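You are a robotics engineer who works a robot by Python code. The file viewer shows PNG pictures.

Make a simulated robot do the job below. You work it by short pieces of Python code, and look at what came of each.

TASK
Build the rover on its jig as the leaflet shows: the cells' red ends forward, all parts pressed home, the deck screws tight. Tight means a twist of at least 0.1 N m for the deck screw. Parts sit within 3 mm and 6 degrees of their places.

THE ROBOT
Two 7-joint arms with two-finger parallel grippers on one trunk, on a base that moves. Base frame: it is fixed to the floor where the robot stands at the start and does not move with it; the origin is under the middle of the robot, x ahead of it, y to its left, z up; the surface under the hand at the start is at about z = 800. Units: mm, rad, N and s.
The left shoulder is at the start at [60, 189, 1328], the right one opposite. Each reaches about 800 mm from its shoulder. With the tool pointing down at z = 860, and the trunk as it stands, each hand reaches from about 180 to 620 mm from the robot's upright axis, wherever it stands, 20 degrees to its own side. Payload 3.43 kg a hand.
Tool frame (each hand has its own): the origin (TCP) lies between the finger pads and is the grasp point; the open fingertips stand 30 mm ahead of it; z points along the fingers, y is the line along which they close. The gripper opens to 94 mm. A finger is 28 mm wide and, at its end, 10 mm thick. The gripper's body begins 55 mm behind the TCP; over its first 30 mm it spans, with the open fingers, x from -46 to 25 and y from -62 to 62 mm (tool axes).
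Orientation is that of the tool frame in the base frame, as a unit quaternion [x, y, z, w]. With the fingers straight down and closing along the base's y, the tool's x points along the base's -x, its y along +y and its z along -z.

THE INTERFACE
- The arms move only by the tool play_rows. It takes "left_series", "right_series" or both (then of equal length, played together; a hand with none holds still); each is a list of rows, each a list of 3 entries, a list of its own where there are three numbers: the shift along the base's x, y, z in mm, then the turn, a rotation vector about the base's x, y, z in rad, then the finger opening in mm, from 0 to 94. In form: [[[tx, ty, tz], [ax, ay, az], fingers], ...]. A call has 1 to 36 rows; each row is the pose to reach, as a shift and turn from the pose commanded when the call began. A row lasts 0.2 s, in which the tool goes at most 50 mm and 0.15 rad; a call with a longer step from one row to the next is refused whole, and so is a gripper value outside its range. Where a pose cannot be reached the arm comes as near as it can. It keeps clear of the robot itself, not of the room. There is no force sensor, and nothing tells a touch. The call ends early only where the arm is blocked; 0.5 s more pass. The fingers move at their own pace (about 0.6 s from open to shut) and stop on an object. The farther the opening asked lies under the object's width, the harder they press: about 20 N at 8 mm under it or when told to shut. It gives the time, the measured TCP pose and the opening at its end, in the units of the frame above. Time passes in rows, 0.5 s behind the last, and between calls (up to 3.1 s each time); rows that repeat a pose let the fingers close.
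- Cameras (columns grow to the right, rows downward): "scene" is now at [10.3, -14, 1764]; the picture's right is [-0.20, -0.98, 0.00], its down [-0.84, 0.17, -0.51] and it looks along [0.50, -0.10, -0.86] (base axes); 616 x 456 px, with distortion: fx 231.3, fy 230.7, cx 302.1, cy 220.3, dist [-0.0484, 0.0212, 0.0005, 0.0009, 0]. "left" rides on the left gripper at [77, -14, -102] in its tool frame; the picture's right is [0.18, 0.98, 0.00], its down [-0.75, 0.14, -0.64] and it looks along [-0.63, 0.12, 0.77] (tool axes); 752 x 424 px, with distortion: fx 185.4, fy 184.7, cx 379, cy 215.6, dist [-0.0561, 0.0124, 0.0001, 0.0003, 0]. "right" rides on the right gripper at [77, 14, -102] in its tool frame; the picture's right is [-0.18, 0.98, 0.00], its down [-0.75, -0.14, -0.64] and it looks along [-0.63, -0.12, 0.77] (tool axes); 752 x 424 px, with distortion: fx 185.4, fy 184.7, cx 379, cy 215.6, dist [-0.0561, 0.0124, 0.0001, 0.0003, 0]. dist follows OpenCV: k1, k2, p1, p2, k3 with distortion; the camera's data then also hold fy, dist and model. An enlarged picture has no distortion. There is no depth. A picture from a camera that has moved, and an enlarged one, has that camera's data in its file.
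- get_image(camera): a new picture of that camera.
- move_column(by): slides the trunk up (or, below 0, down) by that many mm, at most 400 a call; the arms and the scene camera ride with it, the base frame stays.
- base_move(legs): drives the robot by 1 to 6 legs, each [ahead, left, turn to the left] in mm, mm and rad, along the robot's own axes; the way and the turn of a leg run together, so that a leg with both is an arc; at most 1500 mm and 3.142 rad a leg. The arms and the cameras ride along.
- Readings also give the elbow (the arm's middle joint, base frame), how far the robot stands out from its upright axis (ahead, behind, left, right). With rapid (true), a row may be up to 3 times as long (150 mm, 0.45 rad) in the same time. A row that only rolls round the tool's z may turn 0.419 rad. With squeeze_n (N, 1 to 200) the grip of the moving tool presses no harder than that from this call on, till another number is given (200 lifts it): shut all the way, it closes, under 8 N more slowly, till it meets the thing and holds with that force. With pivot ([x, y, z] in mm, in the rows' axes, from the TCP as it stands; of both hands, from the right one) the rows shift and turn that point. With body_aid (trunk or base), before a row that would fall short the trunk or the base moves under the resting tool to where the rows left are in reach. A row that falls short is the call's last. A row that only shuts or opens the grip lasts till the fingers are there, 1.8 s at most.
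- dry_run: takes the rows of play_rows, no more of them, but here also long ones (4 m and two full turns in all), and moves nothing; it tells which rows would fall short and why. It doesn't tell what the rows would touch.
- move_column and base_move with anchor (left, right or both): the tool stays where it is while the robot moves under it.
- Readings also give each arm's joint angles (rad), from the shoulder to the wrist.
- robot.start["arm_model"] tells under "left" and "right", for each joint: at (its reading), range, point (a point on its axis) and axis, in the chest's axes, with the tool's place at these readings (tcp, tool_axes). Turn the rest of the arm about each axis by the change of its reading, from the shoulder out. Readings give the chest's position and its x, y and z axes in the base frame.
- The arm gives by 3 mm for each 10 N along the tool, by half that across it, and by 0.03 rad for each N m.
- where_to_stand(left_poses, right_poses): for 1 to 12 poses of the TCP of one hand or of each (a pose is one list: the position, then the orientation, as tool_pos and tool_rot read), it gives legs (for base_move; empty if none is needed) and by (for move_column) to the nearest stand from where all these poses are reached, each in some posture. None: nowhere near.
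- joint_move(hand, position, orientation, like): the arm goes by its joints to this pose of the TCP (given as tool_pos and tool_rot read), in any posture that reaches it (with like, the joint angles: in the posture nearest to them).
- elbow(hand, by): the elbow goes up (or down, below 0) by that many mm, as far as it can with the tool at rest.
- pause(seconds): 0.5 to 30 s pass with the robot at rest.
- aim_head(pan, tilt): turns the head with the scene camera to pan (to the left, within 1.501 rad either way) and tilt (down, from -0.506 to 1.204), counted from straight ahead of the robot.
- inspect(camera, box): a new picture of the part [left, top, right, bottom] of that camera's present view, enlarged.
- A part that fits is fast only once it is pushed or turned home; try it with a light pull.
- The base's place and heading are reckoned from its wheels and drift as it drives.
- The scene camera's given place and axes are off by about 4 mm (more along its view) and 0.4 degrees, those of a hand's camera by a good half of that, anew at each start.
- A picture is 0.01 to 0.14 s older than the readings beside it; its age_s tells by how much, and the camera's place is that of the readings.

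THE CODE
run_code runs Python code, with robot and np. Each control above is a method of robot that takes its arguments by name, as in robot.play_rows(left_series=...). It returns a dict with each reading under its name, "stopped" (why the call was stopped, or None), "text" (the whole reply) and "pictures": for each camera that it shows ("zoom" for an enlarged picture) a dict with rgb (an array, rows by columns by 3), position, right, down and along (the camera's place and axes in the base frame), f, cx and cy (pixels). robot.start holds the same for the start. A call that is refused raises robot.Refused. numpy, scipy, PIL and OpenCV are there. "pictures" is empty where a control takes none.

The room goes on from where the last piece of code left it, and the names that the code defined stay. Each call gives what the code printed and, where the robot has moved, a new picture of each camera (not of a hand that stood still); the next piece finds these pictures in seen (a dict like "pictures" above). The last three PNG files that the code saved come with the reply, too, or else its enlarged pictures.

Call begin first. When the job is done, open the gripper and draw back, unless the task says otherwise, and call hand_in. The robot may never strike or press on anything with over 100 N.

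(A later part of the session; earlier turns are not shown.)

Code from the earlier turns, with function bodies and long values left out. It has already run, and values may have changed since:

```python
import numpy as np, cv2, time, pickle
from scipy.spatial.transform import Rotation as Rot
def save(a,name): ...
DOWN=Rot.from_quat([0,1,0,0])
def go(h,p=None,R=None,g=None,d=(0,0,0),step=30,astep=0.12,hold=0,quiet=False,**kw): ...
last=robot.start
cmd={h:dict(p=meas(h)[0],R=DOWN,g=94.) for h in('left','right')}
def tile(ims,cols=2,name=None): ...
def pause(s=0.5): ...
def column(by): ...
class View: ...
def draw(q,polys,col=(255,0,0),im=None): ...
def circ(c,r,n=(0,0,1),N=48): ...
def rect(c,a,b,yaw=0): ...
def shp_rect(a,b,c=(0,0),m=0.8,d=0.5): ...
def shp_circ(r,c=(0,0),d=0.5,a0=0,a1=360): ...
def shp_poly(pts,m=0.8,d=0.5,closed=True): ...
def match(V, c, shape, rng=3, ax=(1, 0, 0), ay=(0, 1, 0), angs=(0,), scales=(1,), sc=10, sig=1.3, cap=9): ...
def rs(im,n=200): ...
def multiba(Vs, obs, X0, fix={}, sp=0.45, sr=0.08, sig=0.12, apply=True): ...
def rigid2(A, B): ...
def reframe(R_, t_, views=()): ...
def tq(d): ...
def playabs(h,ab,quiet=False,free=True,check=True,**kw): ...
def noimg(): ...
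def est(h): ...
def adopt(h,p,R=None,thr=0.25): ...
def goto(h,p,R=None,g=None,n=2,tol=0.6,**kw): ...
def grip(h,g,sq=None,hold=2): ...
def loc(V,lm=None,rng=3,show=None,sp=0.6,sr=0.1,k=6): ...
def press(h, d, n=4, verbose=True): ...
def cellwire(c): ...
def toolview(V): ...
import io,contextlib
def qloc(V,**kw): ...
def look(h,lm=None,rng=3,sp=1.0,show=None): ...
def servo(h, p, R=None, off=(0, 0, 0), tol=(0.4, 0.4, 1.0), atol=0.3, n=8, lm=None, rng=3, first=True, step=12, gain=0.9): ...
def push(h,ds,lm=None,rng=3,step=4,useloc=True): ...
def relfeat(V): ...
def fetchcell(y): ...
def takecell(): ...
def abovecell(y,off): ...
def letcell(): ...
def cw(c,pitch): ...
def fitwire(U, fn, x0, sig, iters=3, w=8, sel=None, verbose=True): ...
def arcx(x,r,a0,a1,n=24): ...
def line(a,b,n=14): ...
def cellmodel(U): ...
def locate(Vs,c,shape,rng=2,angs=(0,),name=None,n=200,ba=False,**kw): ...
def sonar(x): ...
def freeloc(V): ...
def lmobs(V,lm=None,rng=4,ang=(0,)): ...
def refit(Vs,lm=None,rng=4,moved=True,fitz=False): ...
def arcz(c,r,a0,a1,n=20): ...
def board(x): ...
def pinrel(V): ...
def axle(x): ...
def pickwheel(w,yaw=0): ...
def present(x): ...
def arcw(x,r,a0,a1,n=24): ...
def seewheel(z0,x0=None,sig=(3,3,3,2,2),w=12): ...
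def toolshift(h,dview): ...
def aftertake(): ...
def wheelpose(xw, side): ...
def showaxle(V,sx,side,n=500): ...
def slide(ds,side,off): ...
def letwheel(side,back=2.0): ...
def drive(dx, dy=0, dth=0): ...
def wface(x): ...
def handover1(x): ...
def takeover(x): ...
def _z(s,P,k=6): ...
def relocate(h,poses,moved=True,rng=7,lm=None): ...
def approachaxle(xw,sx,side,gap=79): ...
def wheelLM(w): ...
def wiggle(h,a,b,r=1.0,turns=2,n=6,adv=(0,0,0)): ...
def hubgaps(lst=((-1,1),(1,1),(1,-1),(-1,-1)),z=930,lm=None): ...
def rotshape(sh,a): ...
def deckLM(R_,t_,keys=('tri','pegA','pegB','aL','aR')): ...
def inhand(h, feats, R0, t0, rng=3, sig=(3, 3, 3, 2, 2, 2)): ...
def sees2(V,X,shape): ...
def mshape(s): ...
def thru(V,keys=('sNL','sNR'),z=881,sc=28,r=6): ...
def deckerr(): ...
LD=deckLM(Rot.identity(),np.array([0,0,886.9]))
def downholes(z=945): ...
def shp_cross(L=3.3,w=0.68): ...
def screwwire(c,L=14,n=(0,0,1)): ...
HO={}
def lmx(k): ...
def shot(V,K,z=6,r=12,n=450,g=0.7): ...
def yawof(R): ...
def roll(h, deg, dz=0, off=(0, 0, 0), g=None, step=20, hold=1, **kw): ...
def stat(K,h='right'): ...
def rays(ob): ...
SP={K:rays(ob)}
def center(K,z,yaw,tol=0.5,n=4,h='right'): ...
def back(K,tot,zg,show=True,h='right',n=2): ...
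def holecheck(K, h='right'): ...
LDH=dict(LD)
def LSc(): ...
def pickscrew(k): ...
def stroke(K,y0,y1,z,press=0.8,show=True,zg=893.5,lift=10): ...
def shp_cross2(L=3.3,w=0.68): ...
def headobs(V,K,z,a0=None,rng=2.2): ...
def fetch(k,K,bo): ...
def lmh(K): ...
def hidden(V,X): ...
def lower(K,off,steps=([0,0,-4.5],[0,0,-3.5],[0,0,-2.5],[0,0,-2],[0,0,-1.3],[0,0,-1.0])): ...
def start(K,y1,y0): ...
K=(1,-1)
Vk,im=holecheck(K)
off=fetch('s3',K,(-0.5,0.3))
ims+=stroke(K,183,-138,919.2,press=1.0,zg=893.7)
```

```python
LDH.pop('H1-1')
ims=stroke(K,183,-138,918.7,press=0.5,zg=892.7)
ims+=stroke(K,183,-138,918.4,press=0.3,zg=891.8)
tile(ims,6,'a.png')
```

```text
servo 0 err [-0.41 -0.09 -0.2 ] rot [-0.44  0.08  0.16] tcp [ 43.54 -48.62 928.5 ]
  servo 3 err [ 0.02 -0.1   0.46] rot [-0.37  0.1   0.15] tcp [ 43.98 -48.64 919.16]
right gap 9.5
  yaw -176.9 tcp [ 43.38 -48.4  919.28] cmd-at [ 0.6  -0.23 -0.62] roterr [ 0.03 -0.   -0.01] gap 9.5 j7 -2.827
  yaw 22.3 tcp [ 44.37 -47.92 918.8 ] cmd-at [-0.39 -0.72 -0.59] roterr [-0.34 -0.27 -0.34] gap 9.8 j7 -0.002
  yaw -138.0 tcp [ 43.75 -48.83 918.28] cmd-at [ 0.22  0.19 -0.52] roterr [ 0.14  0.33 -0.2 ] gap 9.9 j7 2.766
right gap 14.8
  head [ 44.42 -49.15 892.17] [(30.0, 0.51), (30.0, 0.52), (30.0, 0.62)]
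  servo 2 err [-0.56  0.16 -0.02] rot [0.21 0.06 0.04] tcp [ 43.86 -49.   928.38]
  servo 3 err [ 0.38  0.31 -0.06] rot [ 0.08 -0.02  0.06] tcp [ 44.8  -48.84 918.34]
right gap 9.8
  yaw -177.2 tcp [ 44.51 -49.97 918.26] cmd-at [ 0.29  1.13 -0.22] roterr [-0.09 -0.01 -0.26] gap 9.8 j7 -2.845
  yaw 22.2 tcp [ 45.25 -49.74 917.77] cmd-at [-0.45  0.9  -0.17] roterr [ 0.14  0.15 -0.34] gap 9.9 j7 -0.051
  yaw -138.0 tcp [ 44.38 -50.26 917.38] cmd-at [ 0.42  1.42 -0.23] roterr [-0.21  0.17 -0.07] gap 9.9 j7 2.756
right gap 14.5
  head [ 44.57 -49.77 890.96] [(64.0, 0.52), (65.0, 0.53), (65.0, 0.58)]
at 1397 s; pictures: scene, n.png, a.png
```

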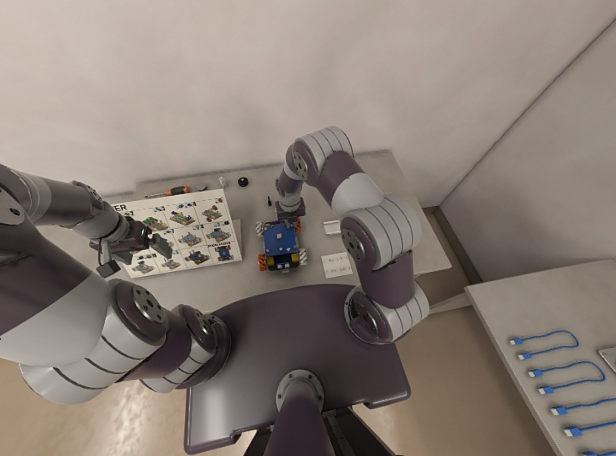

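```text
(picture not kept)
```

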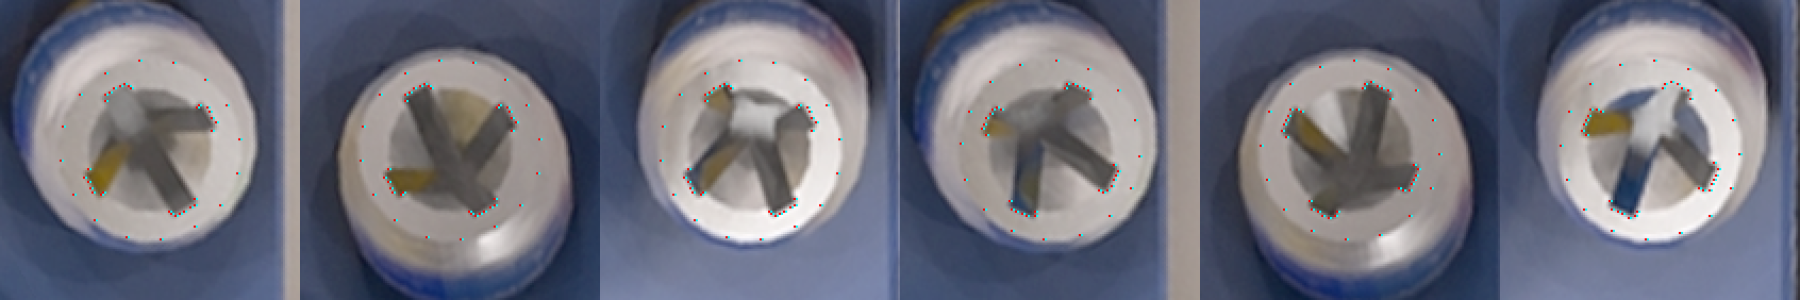

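```python
go('right',d=[0,0,25],free=False,quiet=True,g=60)
def survey(poses=(((0,0,955),180),((-10,-10,955),90),((20,0,955),0),((60,0,955),0)),zs=None):
    Vs=[]
    for p,yw in poses:
        dy=yw-CY[0]
        go('right',p=p,quiet=True,free=False)
        if abs(dy)>1: roll('right',dy,step=23)
        CY[0]=yw
        V=View('right'); V.cover([v[0] for v in LD.values()]+[HO[k]+[0,0,5] for k in HO],6,90); Vs.append(V)
    obs=[]
    for V in Vs:
        o=lmobs(V,LD,3)
        for k in HO:
            c=HO[k]+[0,0,5]
            if V.sees(circ(c,6)) and not hidden(V,c):
                P,a,sc,im=headobs(V,k,zs[k] if zs else 892.5,rng=3)
                if sc>0.38: o['S%d%d'%k]=P; AN.setdefault(k,[]).append(a)
        obs.append(o)
    X0={k:v[0].copy() for k,v in LD.items()}; X0.update({'S%d%d'%k:HO[k]+[0,0,5] for k in HO})
    X,E,res=multiba(Vs,obs,X0); print('res',res.max(),[len(o) for o in obs])
    ks=[k for k in LD if k in X]; A=np.array([LD[k][0] for k in ks]); B=np.array([X[k] for k in ks])
    R_,_=Rot.align_vectors(B-B.mean(0),A-A.mean(0)); t_=B.mean(0)-R_.apply(A.mean(0))
    print('deck rot',np.degrees(R_.as_rotvec()),'centre',R_.apply([0,0,886.9])+t_,'fit',np.linalg.norm(R_.apply(A)+t_-B,axis=1))
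    for k in HO:
        n='S%d%d'%k
        if n in X: print(k,'world',X[n],'on deck',R_.inv().apply(X[n]-t_),AN.get(k))
    return Vs,X,R_,t_
CY=[183]; AN={}
Vs,X,R_,t_=survey()
```

```text
res 0.5087875639582453 [7, 6, 4, 6]
deck rot [ 0.02  0.24 -0.01] centre [ -1.9    2.38 886.55] fit [0.14 0.13 0.21 0.25 0.16]
(1, 1) world [ 44.65  49.98 893.2 ] on deck [ 46.51  47.61 893.73] [8.0, 8.0]
(1, -1) world [ 44.5  -48.04 891.09] on deck [ 46.38 -50.41 891.66] [65.0, 65.0, 65.0]
(-1, 1) world [-45.23  50.59 893.03] on deck [-43.37  48.21 893.18] [14.0, 14.0]
(-1, -1) world [-45.66 -47.6  892.45] on deck [-43.78 -49.98 892.64] [86.0, 85.0, 86.0]
at 1407 s; pictures: scene, right, n.png
```

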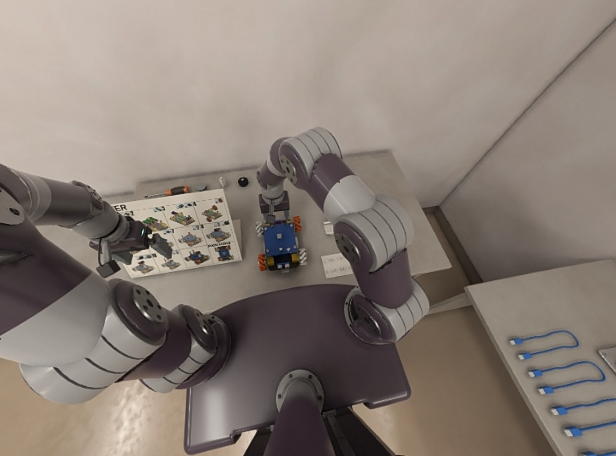

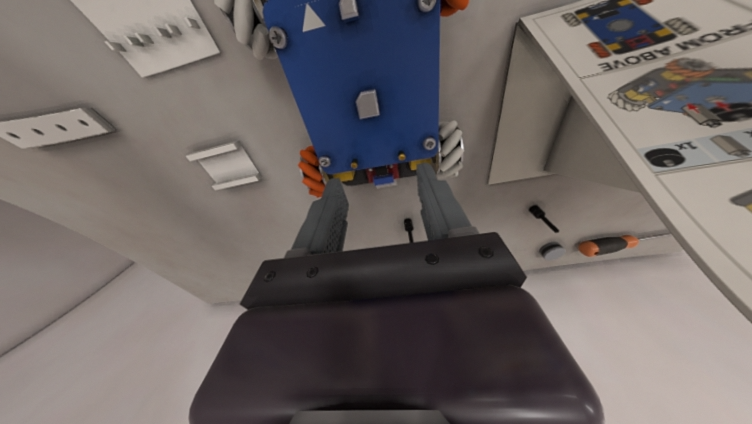

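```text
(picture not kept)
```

```python
def deckoff(V=None,zs={(1,1):893.4,(1,-1):891.7,(-1,1):893.5,(-1,-1):893.3},verbose=True):
    V=V or View('right'); o=lmobs(V,LD,4)
    A=np.array([LD[k][0][:2] for k in o]); B=np.array([o[k][:2] for k in o])
    S=[];N=[]
    for k in HO:
        c=HO[k]+[0,0,5]
        if V.sees(circ(c,6)) and not hidden(V,c):
            P,a,sc,im=headobs(V,k,zs[k],rng=3.5)
            if sc>0.38: S.append(P[:2]); N.append([k[0]*44.85,k[1]*48.8])
    def fit(A,B):
        A=np.array(A);B=np.array(B); a=A-A.mean(0); b=B-B.mean(0); th=np.arctan2((a[:,0]*b[:,1]-a[:,1]*b[:,0]).sum(),(a*b).sum())
        Rm=np.array([[np.cos(th),-np.sin(th)],[np.sin(th),np.cos(th)]]); return np.degrees(th),B.mean(0)-Rm@A.mean(0)
    d=fit(A,B); s=fit(N,S)
    if verbose: print('deck',round(d[0],2),d[1],'screws',round(s[0],2),s[1],len(A),len(S),'=> deck off',round(d[0]-s[0],2),d[1]-s[1])
    return d[0]-s[0],d[1]-s[1]
go('right',p=[35,0,965],quiet=True,free=False)
for i in range(4):
    deckoff(); pause(2)
```

```text
deck -0.16 [-2.76  2.29] screws -0.12 [-1.04  0.89] 5 2 => deck off -0.04 [-1.72  1.4 ]
deck -0.18 [-2.84  2.3 ] screws -0.13 [-1.1  0.9] 5 2 => deck off -0.05 [-1.74  1.4 ]
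deck -0.18 [-2.82  2.29] screws -0.13 [-1.09  0.89] 5 2 => deck off -0.05 [-1.73  1.4 ]
deck -0.18 [-2.83  2.28] screws -0.13 [-1.09  0.88] 5 2 => deck off -0.04 [-1.74  1.4 ]
at 1418 s; pictures: scene, right, n.png
```

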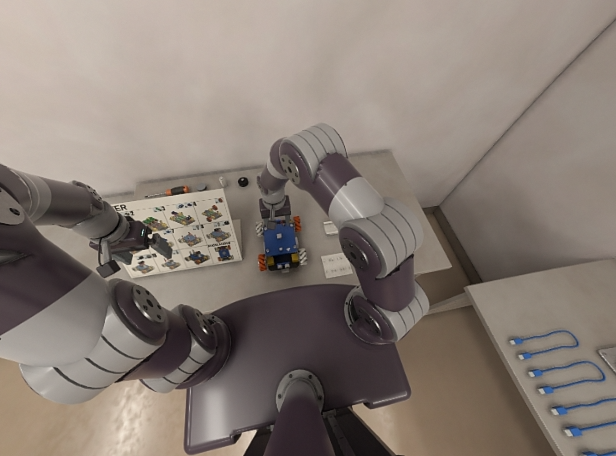

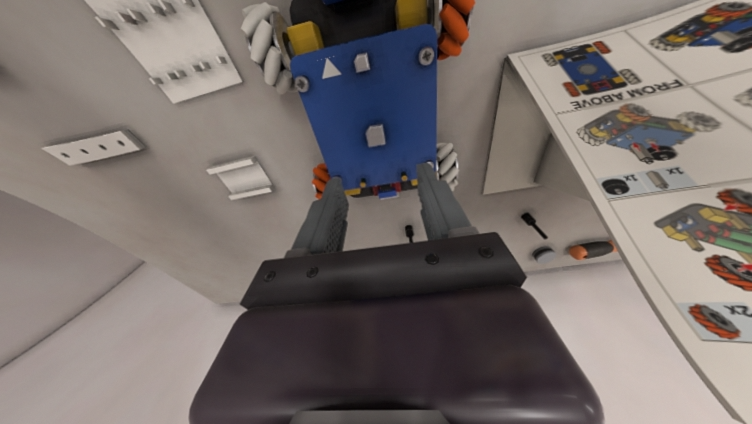

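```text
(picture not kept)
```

```python
V=View('right'); refit([V],lm=LD,rng=5)
e,T=est('right'); adopt('right',e,T)
go('right',g=26,quiet=True,free=False)
pa=LD['pegA'][0]; print(pa)
V=servo('right',[pa[0],pa[1],935],DOWN,lm=LD,tol=(0.8,0.5,1),atol=0.4,n=3)
V=servo('right',[pa[0],pa[1],919.5],DOWN,lm=LD,tol=(0.8,0.4,0.6),atol=0.3,n=5)
grip('right',0,5,hold=4)
for i in range(7):
    a,d=deckoff()
    if np.abs(d).max()<0.35 and abs(a)<0.3: break
    go('right',d=[-d[0]*0.9,-d[1]*0.9,0],R=Rot.from_euler('z',-a*0.8 if abs(a)>0.25 else 0,degrees=True)*cmd['right']['R'],quiet=True,free=False,check=False)
```

```text
refit yaw -0.18 t [-2.53  2.18 -0.  ] res [0.02 0.02 0.01 0.04 0.02] [['tri', 'pegA', 'pegB', 'aL', 'aR']]
[  6.22  -0.13 894.85]
servo 1 err [-0.11 -0.22 -0.78] rot [ 0.02 -0.08  0.09] tcp [  6.11  -0.35 934.22] loc {'tri': 0.67, 'pegA': 0.7, 'pegB': 0.66, 'aR': 0.23} gap 25.9
servo 2 err [-0.26  0.05  0.59] rot [0.23 0.09 0.14] tcp [  5.96  -0.08 920.09] loc {'tri': 0.66, 'pegA': 0.64, 'pegB': 0.66, 'aR': 0.25} gap 25.9
right gap 15.9
deck 0.01 [ 0.05 -0.17] screws 0.08 [ 1.63 -1.49] 3 3 => deck off -0.07 [-1.58  1.33]
deck 0.0 [ 1.71 -0.33] screws 0.01 [ 1.63 -1.27] 3 3 => deck off -0.01 [0.08 0.94]
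deck -0.06 [ 1.13 -0.96] screws -0.05 [ 1.57 -0.77] 3 3 => deck off -0.01 [-0.44 -0.2 ]
deck -0.04 [ 1.14 -0.9 ] screws -0.04 [ 1.58 -0.74] 3 3 => deck off 0.01 [-0.44 -0.16]
deck -0.04 [ 1.87 -0.91] screws -0.12 [ 1.41 -0.63] 3 3 => deck off 0.08 [ 0.45 -0.28]
deck -0.06 [ 1.77 -0.91] screws -0.13 [ 1.48 -0.62] 3 3 => deck off 0.07 [ 0.29 -0.28]
at 1433 s; pictures: scene, right, n.png
```

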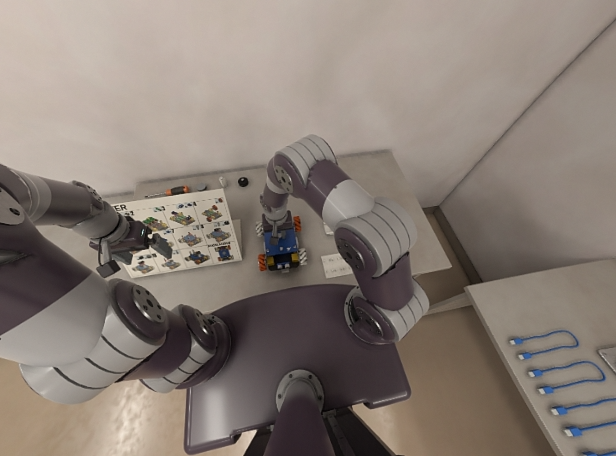

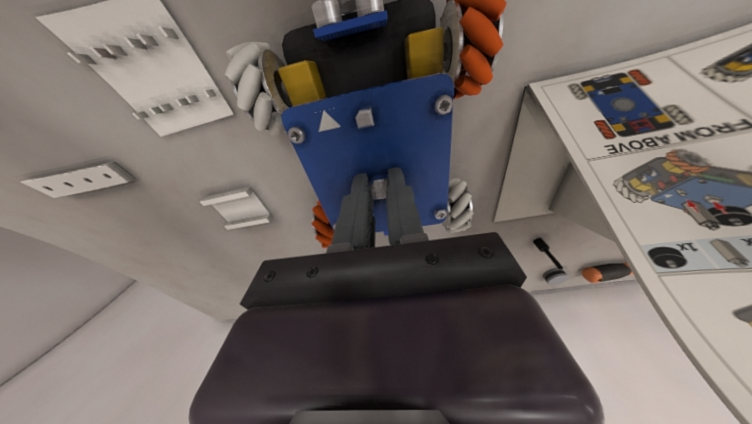

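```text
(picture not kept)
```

```python
grip('right',26); go('right',d=[0,0,32],quiet=True,free=False,g=26)
V=View('right'); deckoff(V); refit([V],lm=LD,rng=4)
K=(1,-1); SP[K]=np.array([44.7,-48.7,891.7])
go('right',p=[45,-49,945],quiet=True,free=False,g=15); roll('right',183,step=23)
def soft(h='right'):
    go(h,g=0,hold=3,quiet=True,check=False,free=False,squeeze_n=5); g1=last[h+'_finger_gap']
    go(h,g=0,hold=2,quiet=True,check=False,free=False,squeeze_n=200); return g1,last[h+'_finger_gap']
def stat2(K,z,h='right'):
    V=View(h); E=qloc(V,lm=LD,rng=3,sp=1.0); P,a,sc,im=headobs(V,K,z)
    print('  yaw %.1f'%yawof(V.R),'tcp',V.p,'cmd-at',cmd[h]['p']-V.p,'yawlag %.2f'%np.degrees((V.R*cmd[h]['R'].inv()).as_rotvec())[2],'gap',V.gap,'| head',P[:2],'ang',a,'rel %.0f'%((a-yawof(V.R))%90),'sc %.2f'%sc,'' if E is not None else 'NOLM')
    return V,rs(im,240),a
V=center(K,928,183,tol=0.8,n=2); V=center(K,918.0,183,tol=0.35,n=6)
V,im,a=stat2(K,891.7); ims=[im]
print(soft()); V,im,a=stat2(K,891.7); ims.append(im)
for i in range(5):
    roll('right',-64,dz=-0.15,step=12); V,im,a=stat2(K,891.6-0.17*i); ims.append(im)
tile(ims,8,'a.png')
```

```text
right gap 25.5
deck 0.03 [ 1.39 -1.49] screws 0.0 [ 1.14 -1.32] 4 3 => deck off 0.03 [ 0.25 -0.16]
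refit yaw 0.03 t [ 1.75 -1.63 -0.  ] res [0.03 0.03 0.04 0.01] [['tri', 'pegA', 'pegB', 'aR']]
Traceback (most recent call last):
  File "code161", line 12, in <module>
    V=center(K,928,183,tol=0.8,n=2); V=center(K,918.0,183,tol=0.35,n=6)
  File "code141", line 4, in center
    V=servo(h,[SP[K][0],SP[K][1],z],yawR(yaw),lm=lmx(K),tol=(tol,tol,0.5),atol=0.6,n=n,first=False)
RuntimeError: large error
at 1440 s; pictures: scene, right, n.png
```

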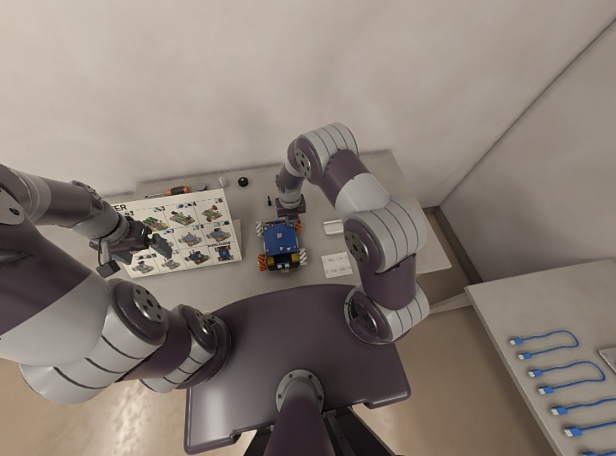

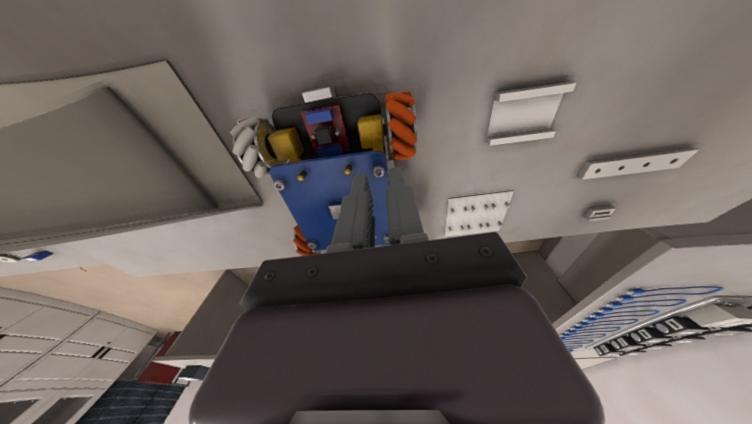

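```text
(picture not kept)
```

```python
go('right',d=[0,0,-15],quiet=True,free=False)
V=center(K,928,183,tol=0.8,n=2); V=center(K,918.0,183,tol=0.35,n=6)
V,im,a=stat2(K,891.7); ims=[im]
print(soft()); V,im,a=stat2(K,891.7); ims.append(im)
for i in range(5):
    roll('right',-64,dz=-0.15,step=12); V,im,a=stat2(K,891.6-0.17*i); ims.append(im)
tile(ims,8,'a.png')
```

```text
servo 2 err [ 1.05  0.12 -0.18] rot [0.03 0.16 0.19] tcp [ 45.75 -48.58 927.82]
  servo 4 err [-0.32 -0.22 -0.35] rot [-0.03  0.19  0.21] tcp [ 44.38 -48.92 917.65]
  yaw -176.8 tcp [ 44.4  -48.93 917.68] cmd-at [-0.02  0.01 -0.03] yawlag 0.00 gap 15.9 | head [ 44.43 -48.53] ang 65.0 rel 62 sc 0.54 
(10.1, 9.8)
  yaw -176.8 tcp [ 44.17 -48.63 917.93] cmd-at [ 0.21 -0.29 -0.28] yawlag -0.05 gap 9.8 | head [ 44.47 -48.39] ang 67.0 rel 64 sc 0.35 
  yaw 119.3 tcp [ 45.31 -48.17 918.55] cmd-at [-0.93 -0.75 -1.05] yawlag 0.06 gap 9.8 | head [ 45.31 -47.87] ang 5.0 rel 66 sc 0.41 
  yaw 55.0 tcp [ 44.75 -47.79 917.48] cmd-at [-0.37 -1.13 -0.13] yawlag -0.24 gap 9.9 | head [ 44.48 -48.28] ang 31.0 rel 66 sc 0.38 
  yaw -8.8 tcp [ 44.43 -47.71 917.48] cmd-at [-0.06 -1.21 -0.28] yawlag -0.02 gap 9.9 | head [ 43.92 -47.82] ang 60.0 rel 69 sc 0.35 
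  yaw -72.9 tcp [ 44.33 -47.9  917.5 ] cmd-at [ 0.04 -1.02 -0.45] yawlag -0.09 gap 9.9 | head [ 43.91 -47.82] ang 86.0 rel 69 sc 0.30 
  yaw -136.9 tcp [ 44.07 -47.91 917.49] cmd-at [ 0.31 -1.01 -0.59] yawlag -0.12 gap 9.8 | head [ 43.86 -47.78] ang 26.0 rel 73 sc 0.43
at 1462 s; pictures: scene, right, n.png, a.png
```

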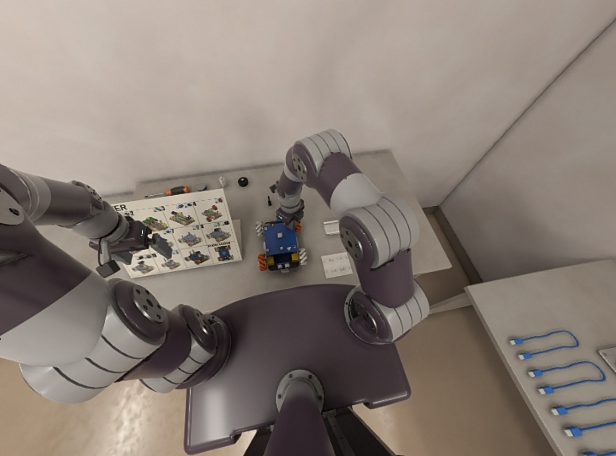

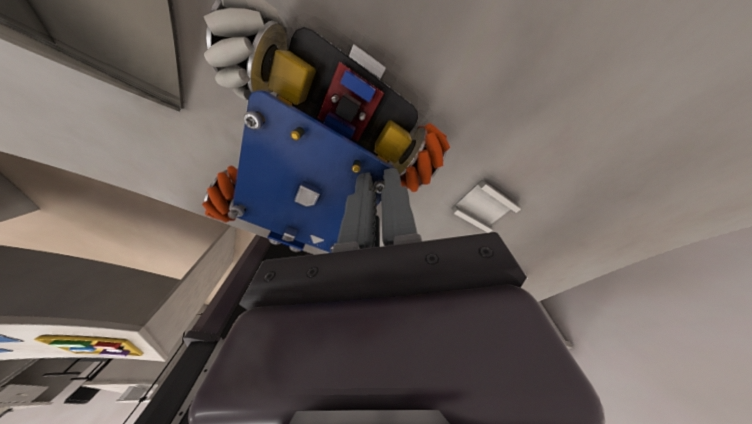

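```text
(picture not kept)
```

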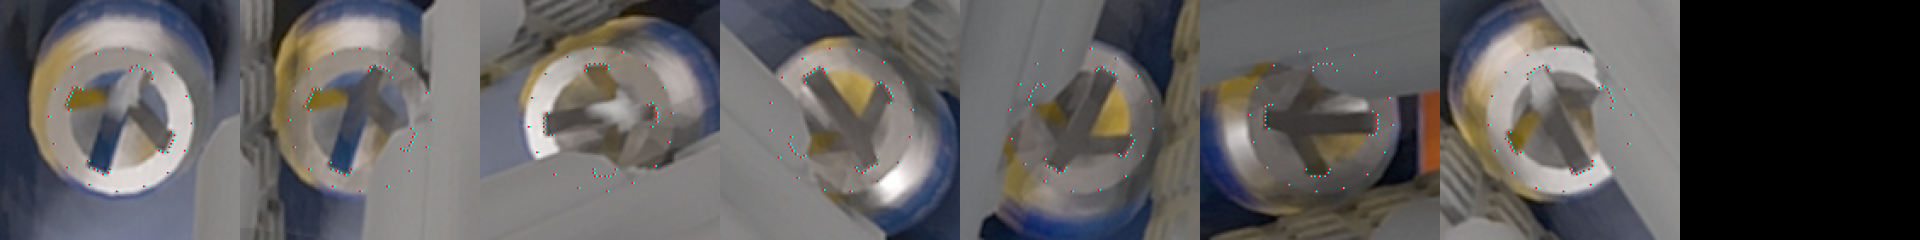

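```python
go('right',d=[0,0,0.8],quiet=True,free=False,check=False); grip('right',15)
go('right',d=[0,0,10],quiet=True,free=False,check=False,g=22)
X,ims=back(K,320,891); tile(ims,4,'a.png')
ZS={(1,1):893.4,(1,-1):890.9,(-1,1):893.5,(-1,-1):893.3}
deckoff(zs=ZS)
```

```text
right gap 15.0
  head [ 44.14 -48.23 891.02] [(23.0, 0.52), (25.0, 0.52), (25.0, 0.62)]
deck -0.09 [ 2.27 -1.59] screws -0.19 [ 1.8  -1.01] 2 2 => deck off 0.1 [ 0.47 -0.59]
at 1470 s; pictures: scene, right, a.png, n.png
```

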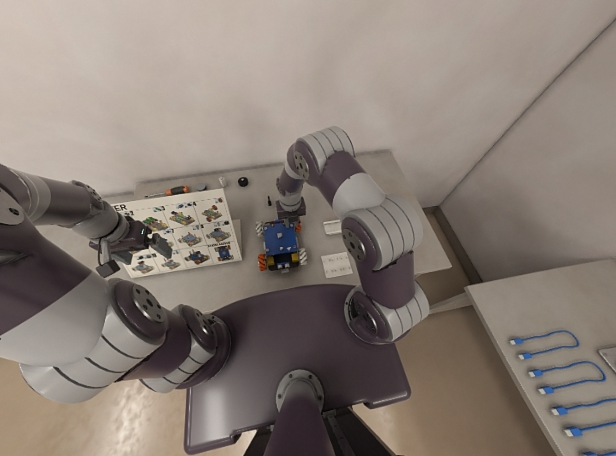

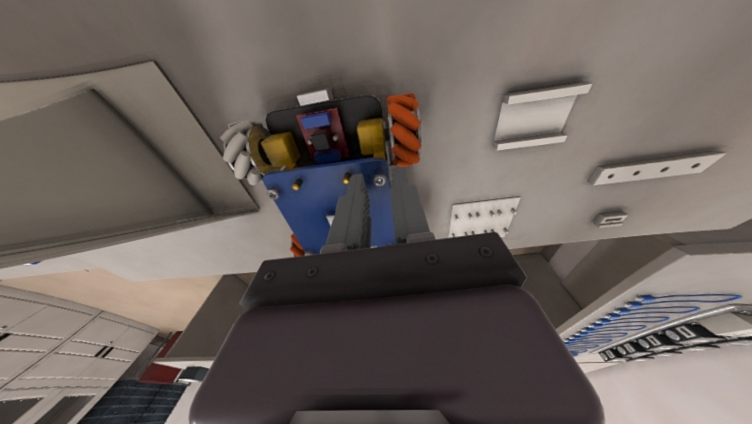

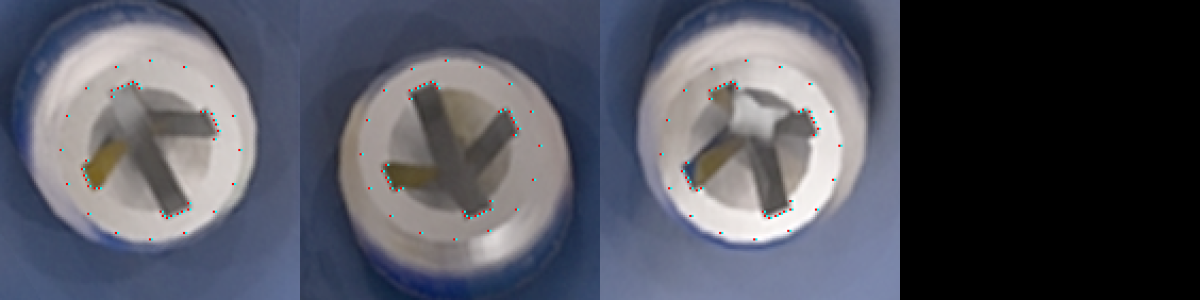

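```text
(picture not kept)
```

```python
SP[K]=X
go('right',g=15,quiet=True,free=False,check=False)
V=center(K,926,183,tol=0.8,n=2); V=center(K,918.2,183,tol=0.35,n=6)
print(soft()); V,im,a=stat2(K,890.9); ims=[im]
for i in range(7):
    roll('right',-25,dz=-0.03,step=6); V,im,a=stat2(K,890.9); ims.append(im)
tile(ims,8,'a.png')
```

```text
servo 2 err [-0.84  0.27 -0.24] rot [0.32 0.25 0.07] tcp [ 43.3  -47.96 925.76]
  servo 2 err [0.26 0.1  0.13] rot [0.31 0.34 0.11] tcp [ 44.4  -48.13 918.33]
(9.9, 9.2)
  yaw -176.9 tcp [ 45.1  -48.26 918.17] cmd-at [-0.71  0.12  0.16] yawlag 0.03 gap 9.2 | head [ 47.41 -47.81] ang 82.0 rel 79 sc 0.32 
  yaw 158.3 tcp [ 45.61 -49.45 919.03] cmd-at [-1.21  1.31 -0.74] yawlag 0.14 gap 9.3 | head [ 44.41 -48.76] ang 4.0 rel 26 sc 0.49 
  yaw 133.0 tcp [ 44.7  -49.13 918.49] cmd-at [-0.31  1.   -0.22] yawlag -0.15 gap 9.3 | head [ 44.18 -48.54] ang 71.0 rel 28 sc 0.47 
  yaw 108.1 tcp [ 45.1  -48.8  918.79] cmd-at [-0.71  0.66 -0.56] yawlag -0.02 gap 9.3 | head [ 44.77 -48.41] ang 56.0 rel 38 sc 0.33 
  yaw 83.3 tcp [ 44.48 -48.23 918.39] cmd-at [-0.08  0.1  -0.18] yawlag 0.16 gap 9.3 | head [ 44.34 -48.3 ] ang 56.0 rel 63 sc 0.32 
  yaw 58.0 tcp [ 44.55 -48.42 918.6 ] cmd-at [-0.15  0.28 -0.42] yawlag -0.11 gap 9.8 | head [ 44.36 -48.33] ang 55.0 rel 87 sc 0.43 
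  yaw 33.2 tcp [ 44.7  -48.46 918.3 ] cmd-at [-0.31  0.33 -0.16] yawlag 0.09 gap 9.3 | head [ 44.07 -48.32] ang 54.0 rel 21 sc 0.31 
  yaw 7.9 tcp [ 45.02 -48.25 918.66] cmd-at [-0.63  0.12 -0.55] yawlag -0.18 gap 9.3 | head [ 44.26 -48.35] ang 52.0 rel 44 sc 0.34
at 1491 s; pictures: scene, right, n.png, a.png
```

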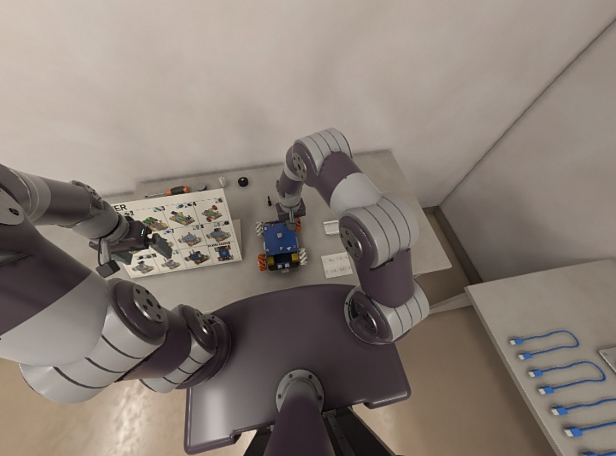

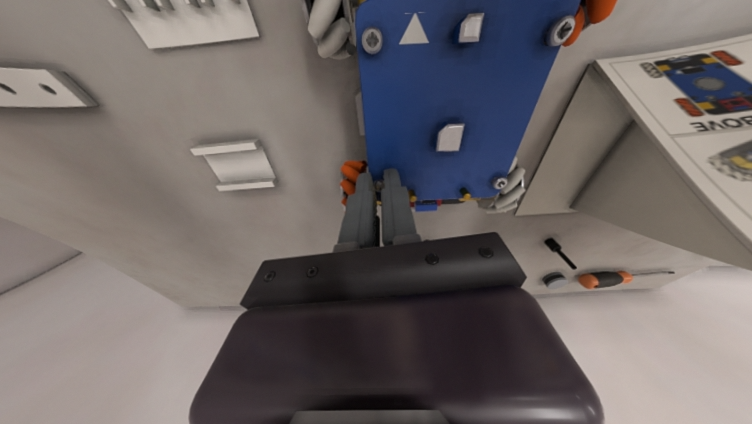

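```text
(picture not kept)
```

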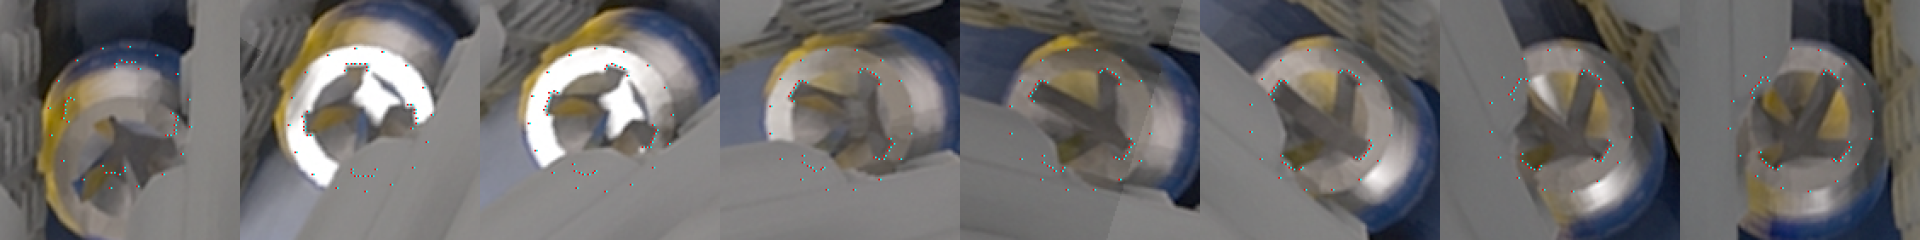

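```python
ANG={(1,-1):52}
def letgo():
    go('right',d=[0,0,0.3],quiet=True,free=False,check=False); grip('right',15); go('right',d=[0,0,11],quiet=True,free=False,check=False,g=22)
def goscrew(K,y0,ycur):
    go('right',d=[0,0,20],quiet=True,free=False)
    e,T=est('right'); adopt('right',e,T)
    go('right',p=[SP[K][0],SP[K][1],945],quiet=True,free=False,g=15)
    if abs(y0-ycur)>1: roll('right',y0-ycur,step=23)
    e,T=est('right'); adopt('right',e,T)
    go('right',p=[SP[K][0],SP[K][1],930],quiet=True,free=False,g=15)
    V=View('right'); 
    if len(lmobs(V,LD,4))>=3: refit([V],lm=LD,rng=4)
def stroke2(K,y0,y1,z,zh,nseg=2):
    h='right'; go(h,g=15,quiet=True,free=False,check=False)
    with contextlib.redirect_stdout(io.StringIO()): V=center(K,z+8,y0,tol=0.8,n=2)
    V=center(K,z,y0,tol=0.4,n=6); soft(); ims=[]
    V,im,a=stat2(K,zh)
    for i in range(nseg):
        roll(h,(y1-y0)/nseg,dz=max((y1-y0)/360/nseg,(918.0-z)/nseg),step=12); V,im,a=stat2(K,max(890.8,zh+(y1-y0)/360*(i+1)/nseg)); ims.append(im)
    letgo(); X,ims2=back(K,y0-y1,max(890.8,zh+(y1-y0)/360))
    if X is not None and np.linalg.norm(X[:2]-SP[K][:2])<1.5: SP[K]=X
    return ims2[-1],X
letgo(); X,ims=back(K,175,890.8); SP[K]=X
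K=(-1,1); SP[K]=np.array([-45.3,49.3,893.66])
goscrew(K,198,183)
ims=[]; zh=893.66
for i in range(3):
    im,X=stroke2(K,198,-122,918.9 if i<2 else 918.6,zh); ims.append(im); zh-=0.88
tile(ims,4,'a.png')
```

```text
right gap 15.2
  head [ 44.32 -48.33 890.88] [(52.0, 0.52), (52.0, 0.54), (52.0, 0.6)]
refit yaw 0.11 t [ 1.18 -0.54 -0.  ] res [0.04 0.04 0.04 0.01 0.04] [['tri', 'pegA', 'pegB', 'aL', 'aR']]
  servo 6 err [ 0.06 -0.01  0.31] rot [-0.46 -0.13 -0.01] tcp [-45.24  49.29 919.21]
  yaw -162.1 tcp [-45.53  49.49 919.39] cmd-at [ 0.29 -0.2  -0.18] yawlag -0.12 gap 10.0 | head [-45.43  49.41] ang 14.0 rel 86 sc 0.30 
  yaw 37.9 tcp [-45.52  49.64 918.82] cmd-at [ 0.28 -0.35 -0.06] yawlag -0.12 gap 10.0 | head [-45.53  49.26] ang 35.0 rel 87 sc 0.31 
  yaw -122.3 tcp [-45.39  49.41 918.34] cmd-at [ 0.14 -0.13 -0.02] yawlag -0.25 gap 10.0 | head [-45.4   49.43] ang 57.0 rel 89 sc 0.34 
right gap 15.0
  head [-45.46  49.3  892.79] [(57.0, 0.49), (57.0, 0.52), (56.0, 0.43)]
  servo 6 err [0.23 0.11 0.71] rot [0.08 0.11 0.28] tcp [-45.23  49.41 919.61]
  yaw -161.7 tcp [-45.44  49.27 919.98] cmd-at [ 0.21  0.14 -0.37] yawlag -0.01 gap 9.4 | head [-43.12  50.38] ang 22.0 rel 4 sc 0.27 
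  yaw 38.2 tcp [-45.23  49.6  919.34] cmd-at [-0.01 -0.19 -0.17] yawlag -0.12 gap 9.4 | head [-45.42  49.27] ang 76.0 rel 38 sc 0.30 
  yaw -122.3 tcp [-45.53  49.16 919.25] cmd-at [ 0.29  0.25 -0.53] yawlag -0.60 gap 9.4 | head [-45.64  49.28] ang 5.0 rel 37 sc 0.33 
right gap 15.5
  head [-45.5   49.24 892.03] [(5.0, 0.51), (5.0, 0.53), (5.0, 0.45)]
  servo 4 err [ 0.14 -0.05  0.46] rot [-0.26  0.02  0.22] tcp [-45.37  49.19 919.06]
  yaw -161.8 tcp [-45.55  49.47 919.36] cmd-at [ 0.18 -0.28 -0.3 ] yawlag -0.04 gap 9.1 | head [-45.56  49.39] ang 5.0 rel 77 sc 0.32 
  yaw 37.9 tcp [-45.58  49.42 918.71] cmd-at [ 0.21 -0.23  0.05] yawlag -0.32 gap 9.1 | head [-45.59  49.18] ang 23.0 rel 75 sc 0.34 
  yaw -122.4 tcp [-45.56  48.92 918.51] cmd-at [ 0.19  0.27 -0.06] yawlag -0.61 gap 9.1 | head [-45.68  49.2 ] ang 45.0 rel 77 sc 0.36 
right gap 15.3
  head [-45.56  49.12 891.41] [(45.0, 0.53), (45.0, 0.53), (45.0, 0.46)]
at 1581 s; pictures: scene, right, n.png, a.png
```

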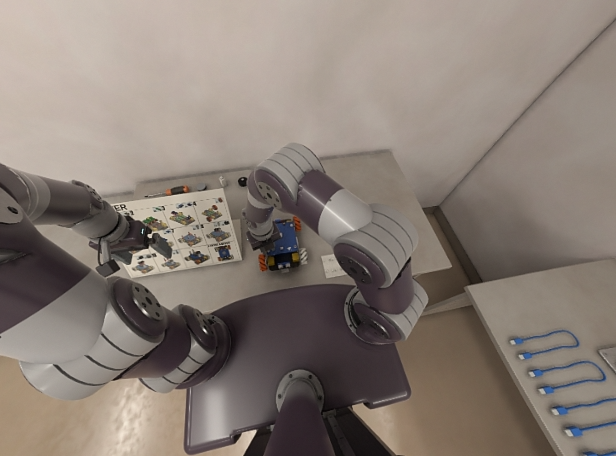

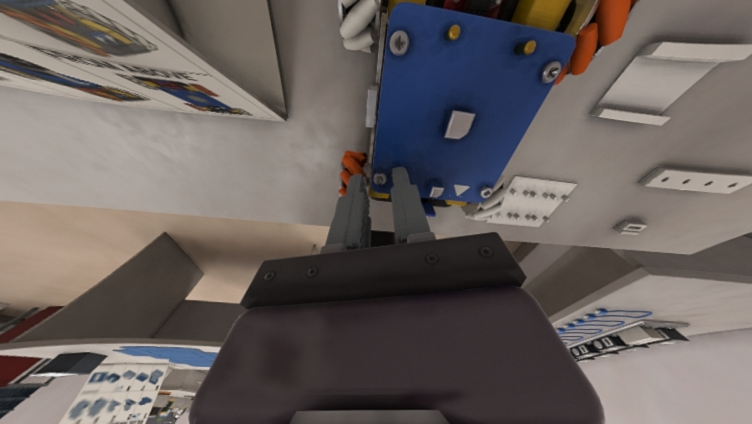

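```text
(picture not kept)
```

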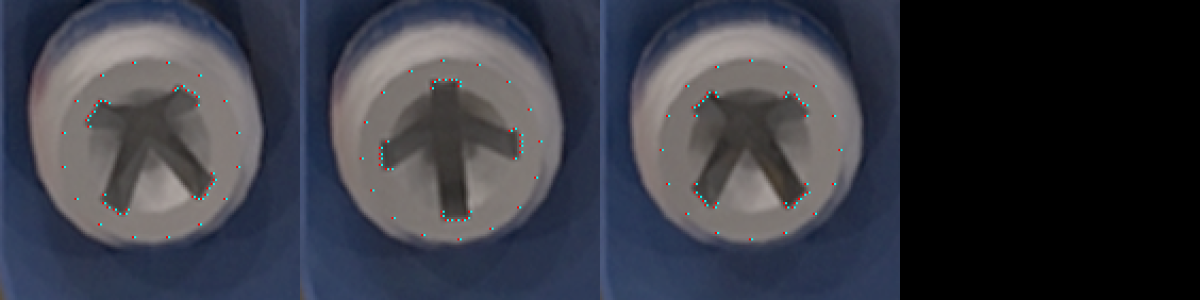

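```python
def final(K,y0,y1,z=918.1,zh=891.0,st=32):
    h='right'; go(h,g=15,quiet=True,free=False,check=False)
    with contextlib.redirect_stdout(io.StringIO()): V=center(K,z+8,y0,tol=0.8,n=2)
    V=center(K,z,y0,tol=0.4,n=6); soft(); V,im,a0=stat2(K,zh); y=y0; ims=[]; slip=0
    while y-st>=y1-0.1 and slip<3:
        roll(h,-st,dz=-0.04,step=6); y-=st; V,im,a=stat2(K,zh); ims.append(im)
        d=(a0-a+10)%90-10; a0=a; slip=slip+1 if d<8 else 0
    letgo(); X,ims2=back(K,y0-y,890.9)
    if X is not None and np.linalg.norm(X[:2]-SP[K][:2])<1.5: SP[K]=X
    return ims+ims2[-1:],slip
ims,slip=final(K,198,-122); print(slip); tile([rs(i,240) for i in ims],6,'a.png')
```

```text
servo 5 err [-0.2  -0.21 -0.13] rot [-0.16  0.34 -0.25] tcp [-45.76  48.92 917.97]
  yaw -162.2 tcp [-46.16  49.24 918.48] cmd-at [ 0.4  -0.33 -0.51] yawlag 0.10 gap 8.9 | head [-46.3   50.42] ang 77.0 rel 59 sc 0.26 
  yaw 166.2 tcp [-46.41  49.53 918.53] cmd-at [ 0.65 -0.61 -0.6 ] yawlag 0.46 gap 8.9 | head [-43.93  49.26] ang 22.0 rel 36 sc 0.24 
  yaw 133.8 tcp [-45.83  49.92 918.46] cmd-at [ 0.07 -1.   -0.57] yawlag 0.07 gap 9.4 | head [-43.86  47.56] ang 44.0 rel 0 sc 0.25 
  yaw 101.8 tcp [-45.48  50.13 918.33] cmd-at [-0.28 -1.22 -0.47] yawlag 0.09 gap 9.5 | head [-45.46  49.29] ang 67.0 rel 55 sc 0.47 
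  yaw 69.9 tcp [-44.84  50.45 918.2 ] cmd-at [-0.92 -1.54 -0.39] yawlag 0.14 gap 9.6 | head [-45.48  49.25] ang 67.0 rel 87 sc 0.41 
  yaw 38.1 tcp [-44.53  49.83 918.07] cmd-at [-1.23 -0.92 -0.29] yawlag 0.30 gap 9.4 | head [-45.51  49.15] ang 65.0 rel 27 sc 0.31 
  yaw 6.0 tcp [-45.23  49.25 918.13] cmd-at [-0.53 -0.34 -0.4 ] yawlag 0.27 gap 9.3 | head [-45.96  49.17] ang 64.0 rel 58 sc 0.33 
right gap 15.5
  head [-45.7   49.47 890.65] [(64.0, 0.53), (64.0, 0.45), (64.0, 0.47)]
3
at 1611 s; pictures: scene, n.png, a.png
```

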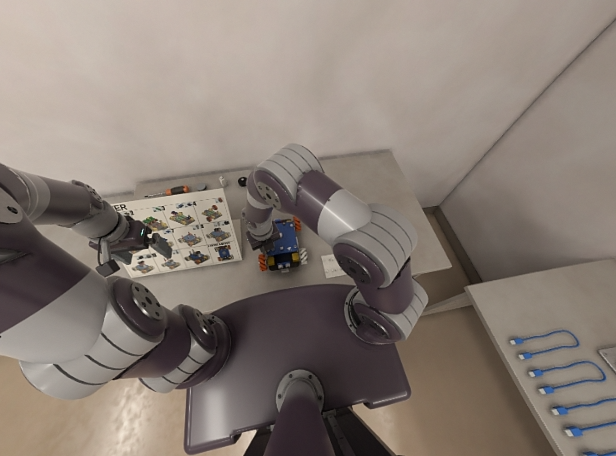

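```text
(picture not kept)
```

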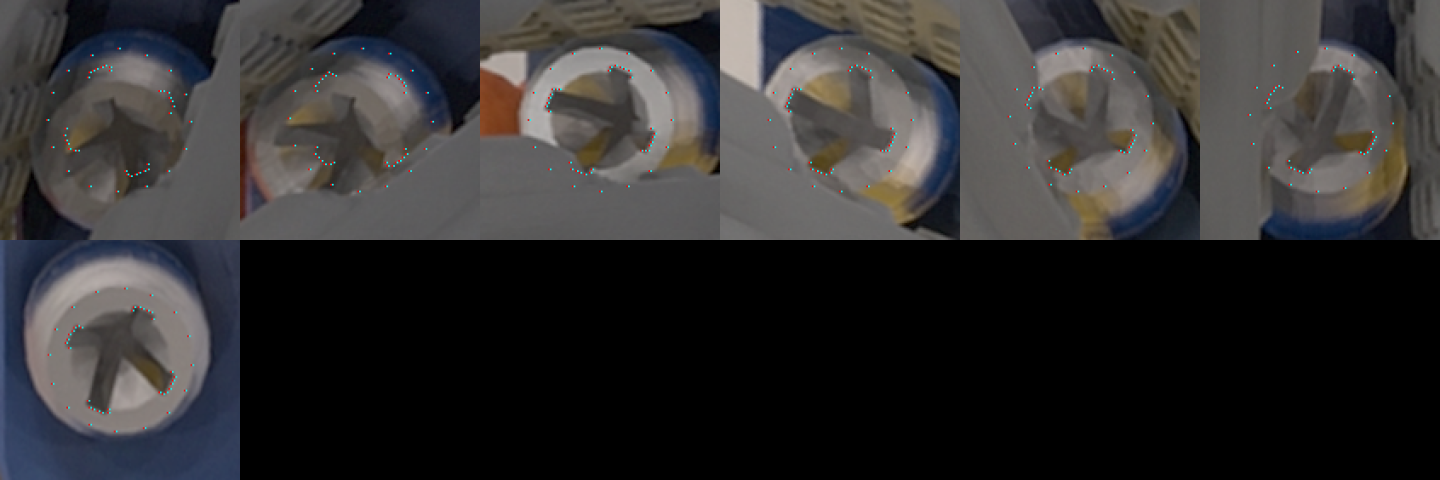

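```python
ANG[K]=64
K=(-1,-1); SP[K]=np.array([-45.4,-48.4,893.6])
goscrew(K,185,198)
ims=[]; zh=893.6
for i in range(3):
    im,X=stroke2(K,185,-137,918.8 if i<2 else 918.4,zh); ims.append(im); zh-=0.89
ims2,slip=final(K,185,-137); print(slip); tile([rs(i,240) for i in ims+ims2],6,'a.png')
```

```text
refit yaw 0.63 t [-0.32 -1.24 -0.  ] res [0.02 0.01 0.02 0.01] [['pegA', 'pegB', 'aL', 'aR']]
  servo 6 err [0.18 0.26 0.42] rot [-0.02  0.05  0.06] tcp [-45.22 -48.14 919.22]
  yaw -174.9 tcp [-45.17 -48.27 919.65] cmd-at [-0.05  0.13 -0.44] yawlag 0.00 gap 10.0 | head [-45.43 -48.4 ] ang 83.0 rel 78 sc 0.30 
  yaw 24.4 tcp [-45.23 -48.02 918.51] cmd-at [ 0.01 -0.12  0.3 ] yawlag 0.34 gap 10.0 | head [-45.4  -48.22] ang 12.0 rel 78 sc 0.34 
  yaw -137.0 tcp [-44.99 -48.5  918.41] cmd-at [-0.23  0.36  0.01] yawlag -0.05 gap 10.0 | head [-45.42 -48.45] ang 30.0 rel 77 sc 0.40 
right gap 14.8
  head [-45.36 -48.28 892.87] [(30.0, 0.48), (31.0, 0.55), (30.0, 0.55)]
  servo 6 err [0.08 0.19 0.26] rot [-0.03  0.06  0.23] tcp [-45.28 -48.09 919.06]
  yaw -174.7 tcp [-45.41 -48.43 919.43] cmd-at [ 0.13  0.34 -0.37] yawlag 0.07 gap 9.9 | head [-45.41 -48.43] ang 30.0 rel 25 sc 0.28 
  yaw 24.0 tcp [-44.83 -47.92 918.19] cmd-at [-0.45 -0.17  0.47] yawlag -0.27 gap 9.7 | head [-45.3  -48.12] ang 48.0 rel 24 sc 0.33 
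  yaw -136.7 tcp [-45.46 -48.63 918.2 ] cmd-at [0.18 0.53 0.06] yawlag 0.11 gap 9.7 | head [-45.52 -48.36] ang 67.0 rel 24 sc 0.44 
right gap 14.5
  head [-45.45 -48.21 891.88] [(67.0, 0.52), (67.0, 0.56), (67.0, 0.52)]
  servo 1 err [ 0.02 -0.18 -0.13] rot [-0.07 -0.03  0.26] tcp [-45.43 -48.39 918.27]
  yaw -174.8 tcp [-44.74 -48.37 918.46] cmd-at [-0.69 -0.02 -0.19] yawlag -0.09 gap 9.5 | head [-42.45 -49.  ] ang 6.0 rel 1 sc 0.28 
  yaw 24.4 tcp [-45.91 -48.09 917.78] cmd-at [ 0.48 -0.29  0.29] yawlag 0.15 gap 9.5 | head [-45.61 -48.18] ang 0.0 rel 66 sc 0.34 
  yaw -136.7 tcp [-45.15 -48.13 917.56] cmd-at [-0.28 -0.26  0.3 ] yawlag 0.08 gap 9.4 | head [-45.51 -48.36] ang 23.0 rel 70 sc 0.40 
right gap 14.4
  head [-45.49 -48.27 891.  ] [(22.0, 0.51), (23.0, 0.54), (23.0, 0.56)]
  servo 6 err [0.04 0.7  0.9 ] rot [ 0.18 -0.09 -0.03] tcp [-45.45 -47.57 919.  ]
  yaw -175.0 tcp [-45.67 -48.17 918.48] cmd-at [0.22 0.61 0.52] yawlag 0.02 gap 9.0 | head [-45.41 -46.9 ] ang 48.0 rel 43 sc 0.28 
  yaw 152.8 tcp [-45.81 -48.06 918.34] cmd-at [0.36 0.49 0.62] yawlag -0.22 gap 9.0 | head [-45.52 -48.07] ang 86.0 rel 23 sc 0.54 
  yaw 120.8 tcp [-45.61 -47.64 917.69] cmd-at [0.16 0.07 1.23] yawlag -0.13 gap 9.1 | head [-45.26 -47.97] ang 60.0 rel 29 sc 0.35 
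  yaw 88.7 tcp [-45.34 -47.35 917.92] cmd-at [-0.11 -0.21  0.96] yawlag -0.26 gap 9.5 | head [-45.46 -47.9 ] ang 50.0 rel 51 sc 0.32 
  yaw 56.8 tcp [-45.22 -47.74 917.75] cmd-at [-0.23  0.17  1.09] yawlag -0.20 gap 9.4 | head [-45.7 -48.2] ang 50.0 rel 83 sc 0.39 
  yaw 24.5 tcp [-44.77 -47.64 917.21] cmd-at [-0.68  0.08  1.59] yawlag -0.44 gap 9.3 | head [-45.69 -47.85] ang 48.0 rel 23 sc 0.31 
  yaw -7.3 tcp [-44.61 -48.34 918.22] cmd-at [-0.84  0.77  0.53] yawlag -0.24 gap 9.3 | head [-45.54 -48.21] ang 48.0 rel 55 sc 0.39 
right gap 15.4
  head [-45.54 -48.19 890.96] [(48.0, 0.51), (48.0, 0.56), (47.0, 0.55)]
3
at 1720 s; pictures: scene, right, n.png, a.png
```

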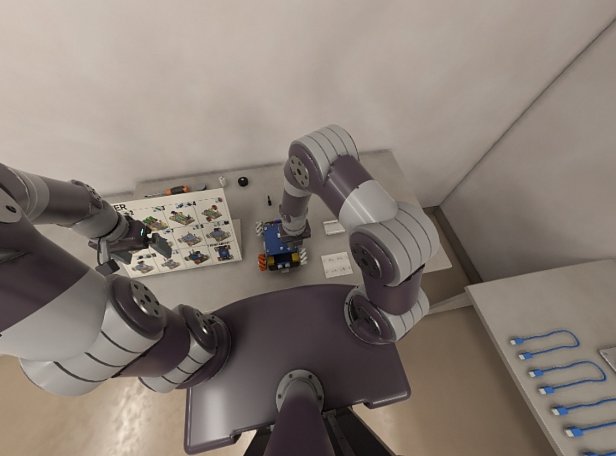

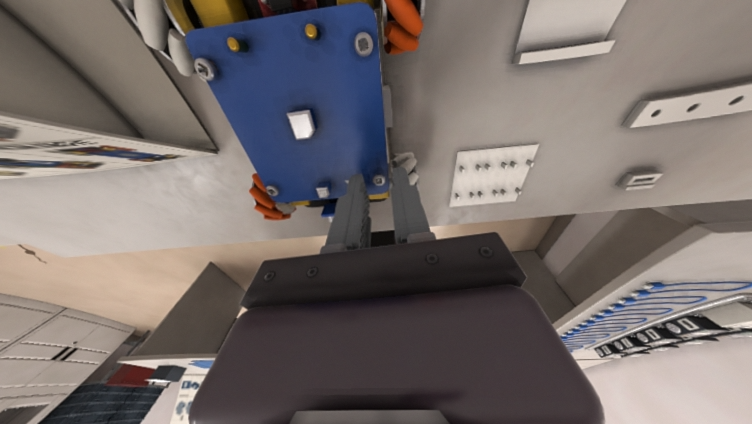

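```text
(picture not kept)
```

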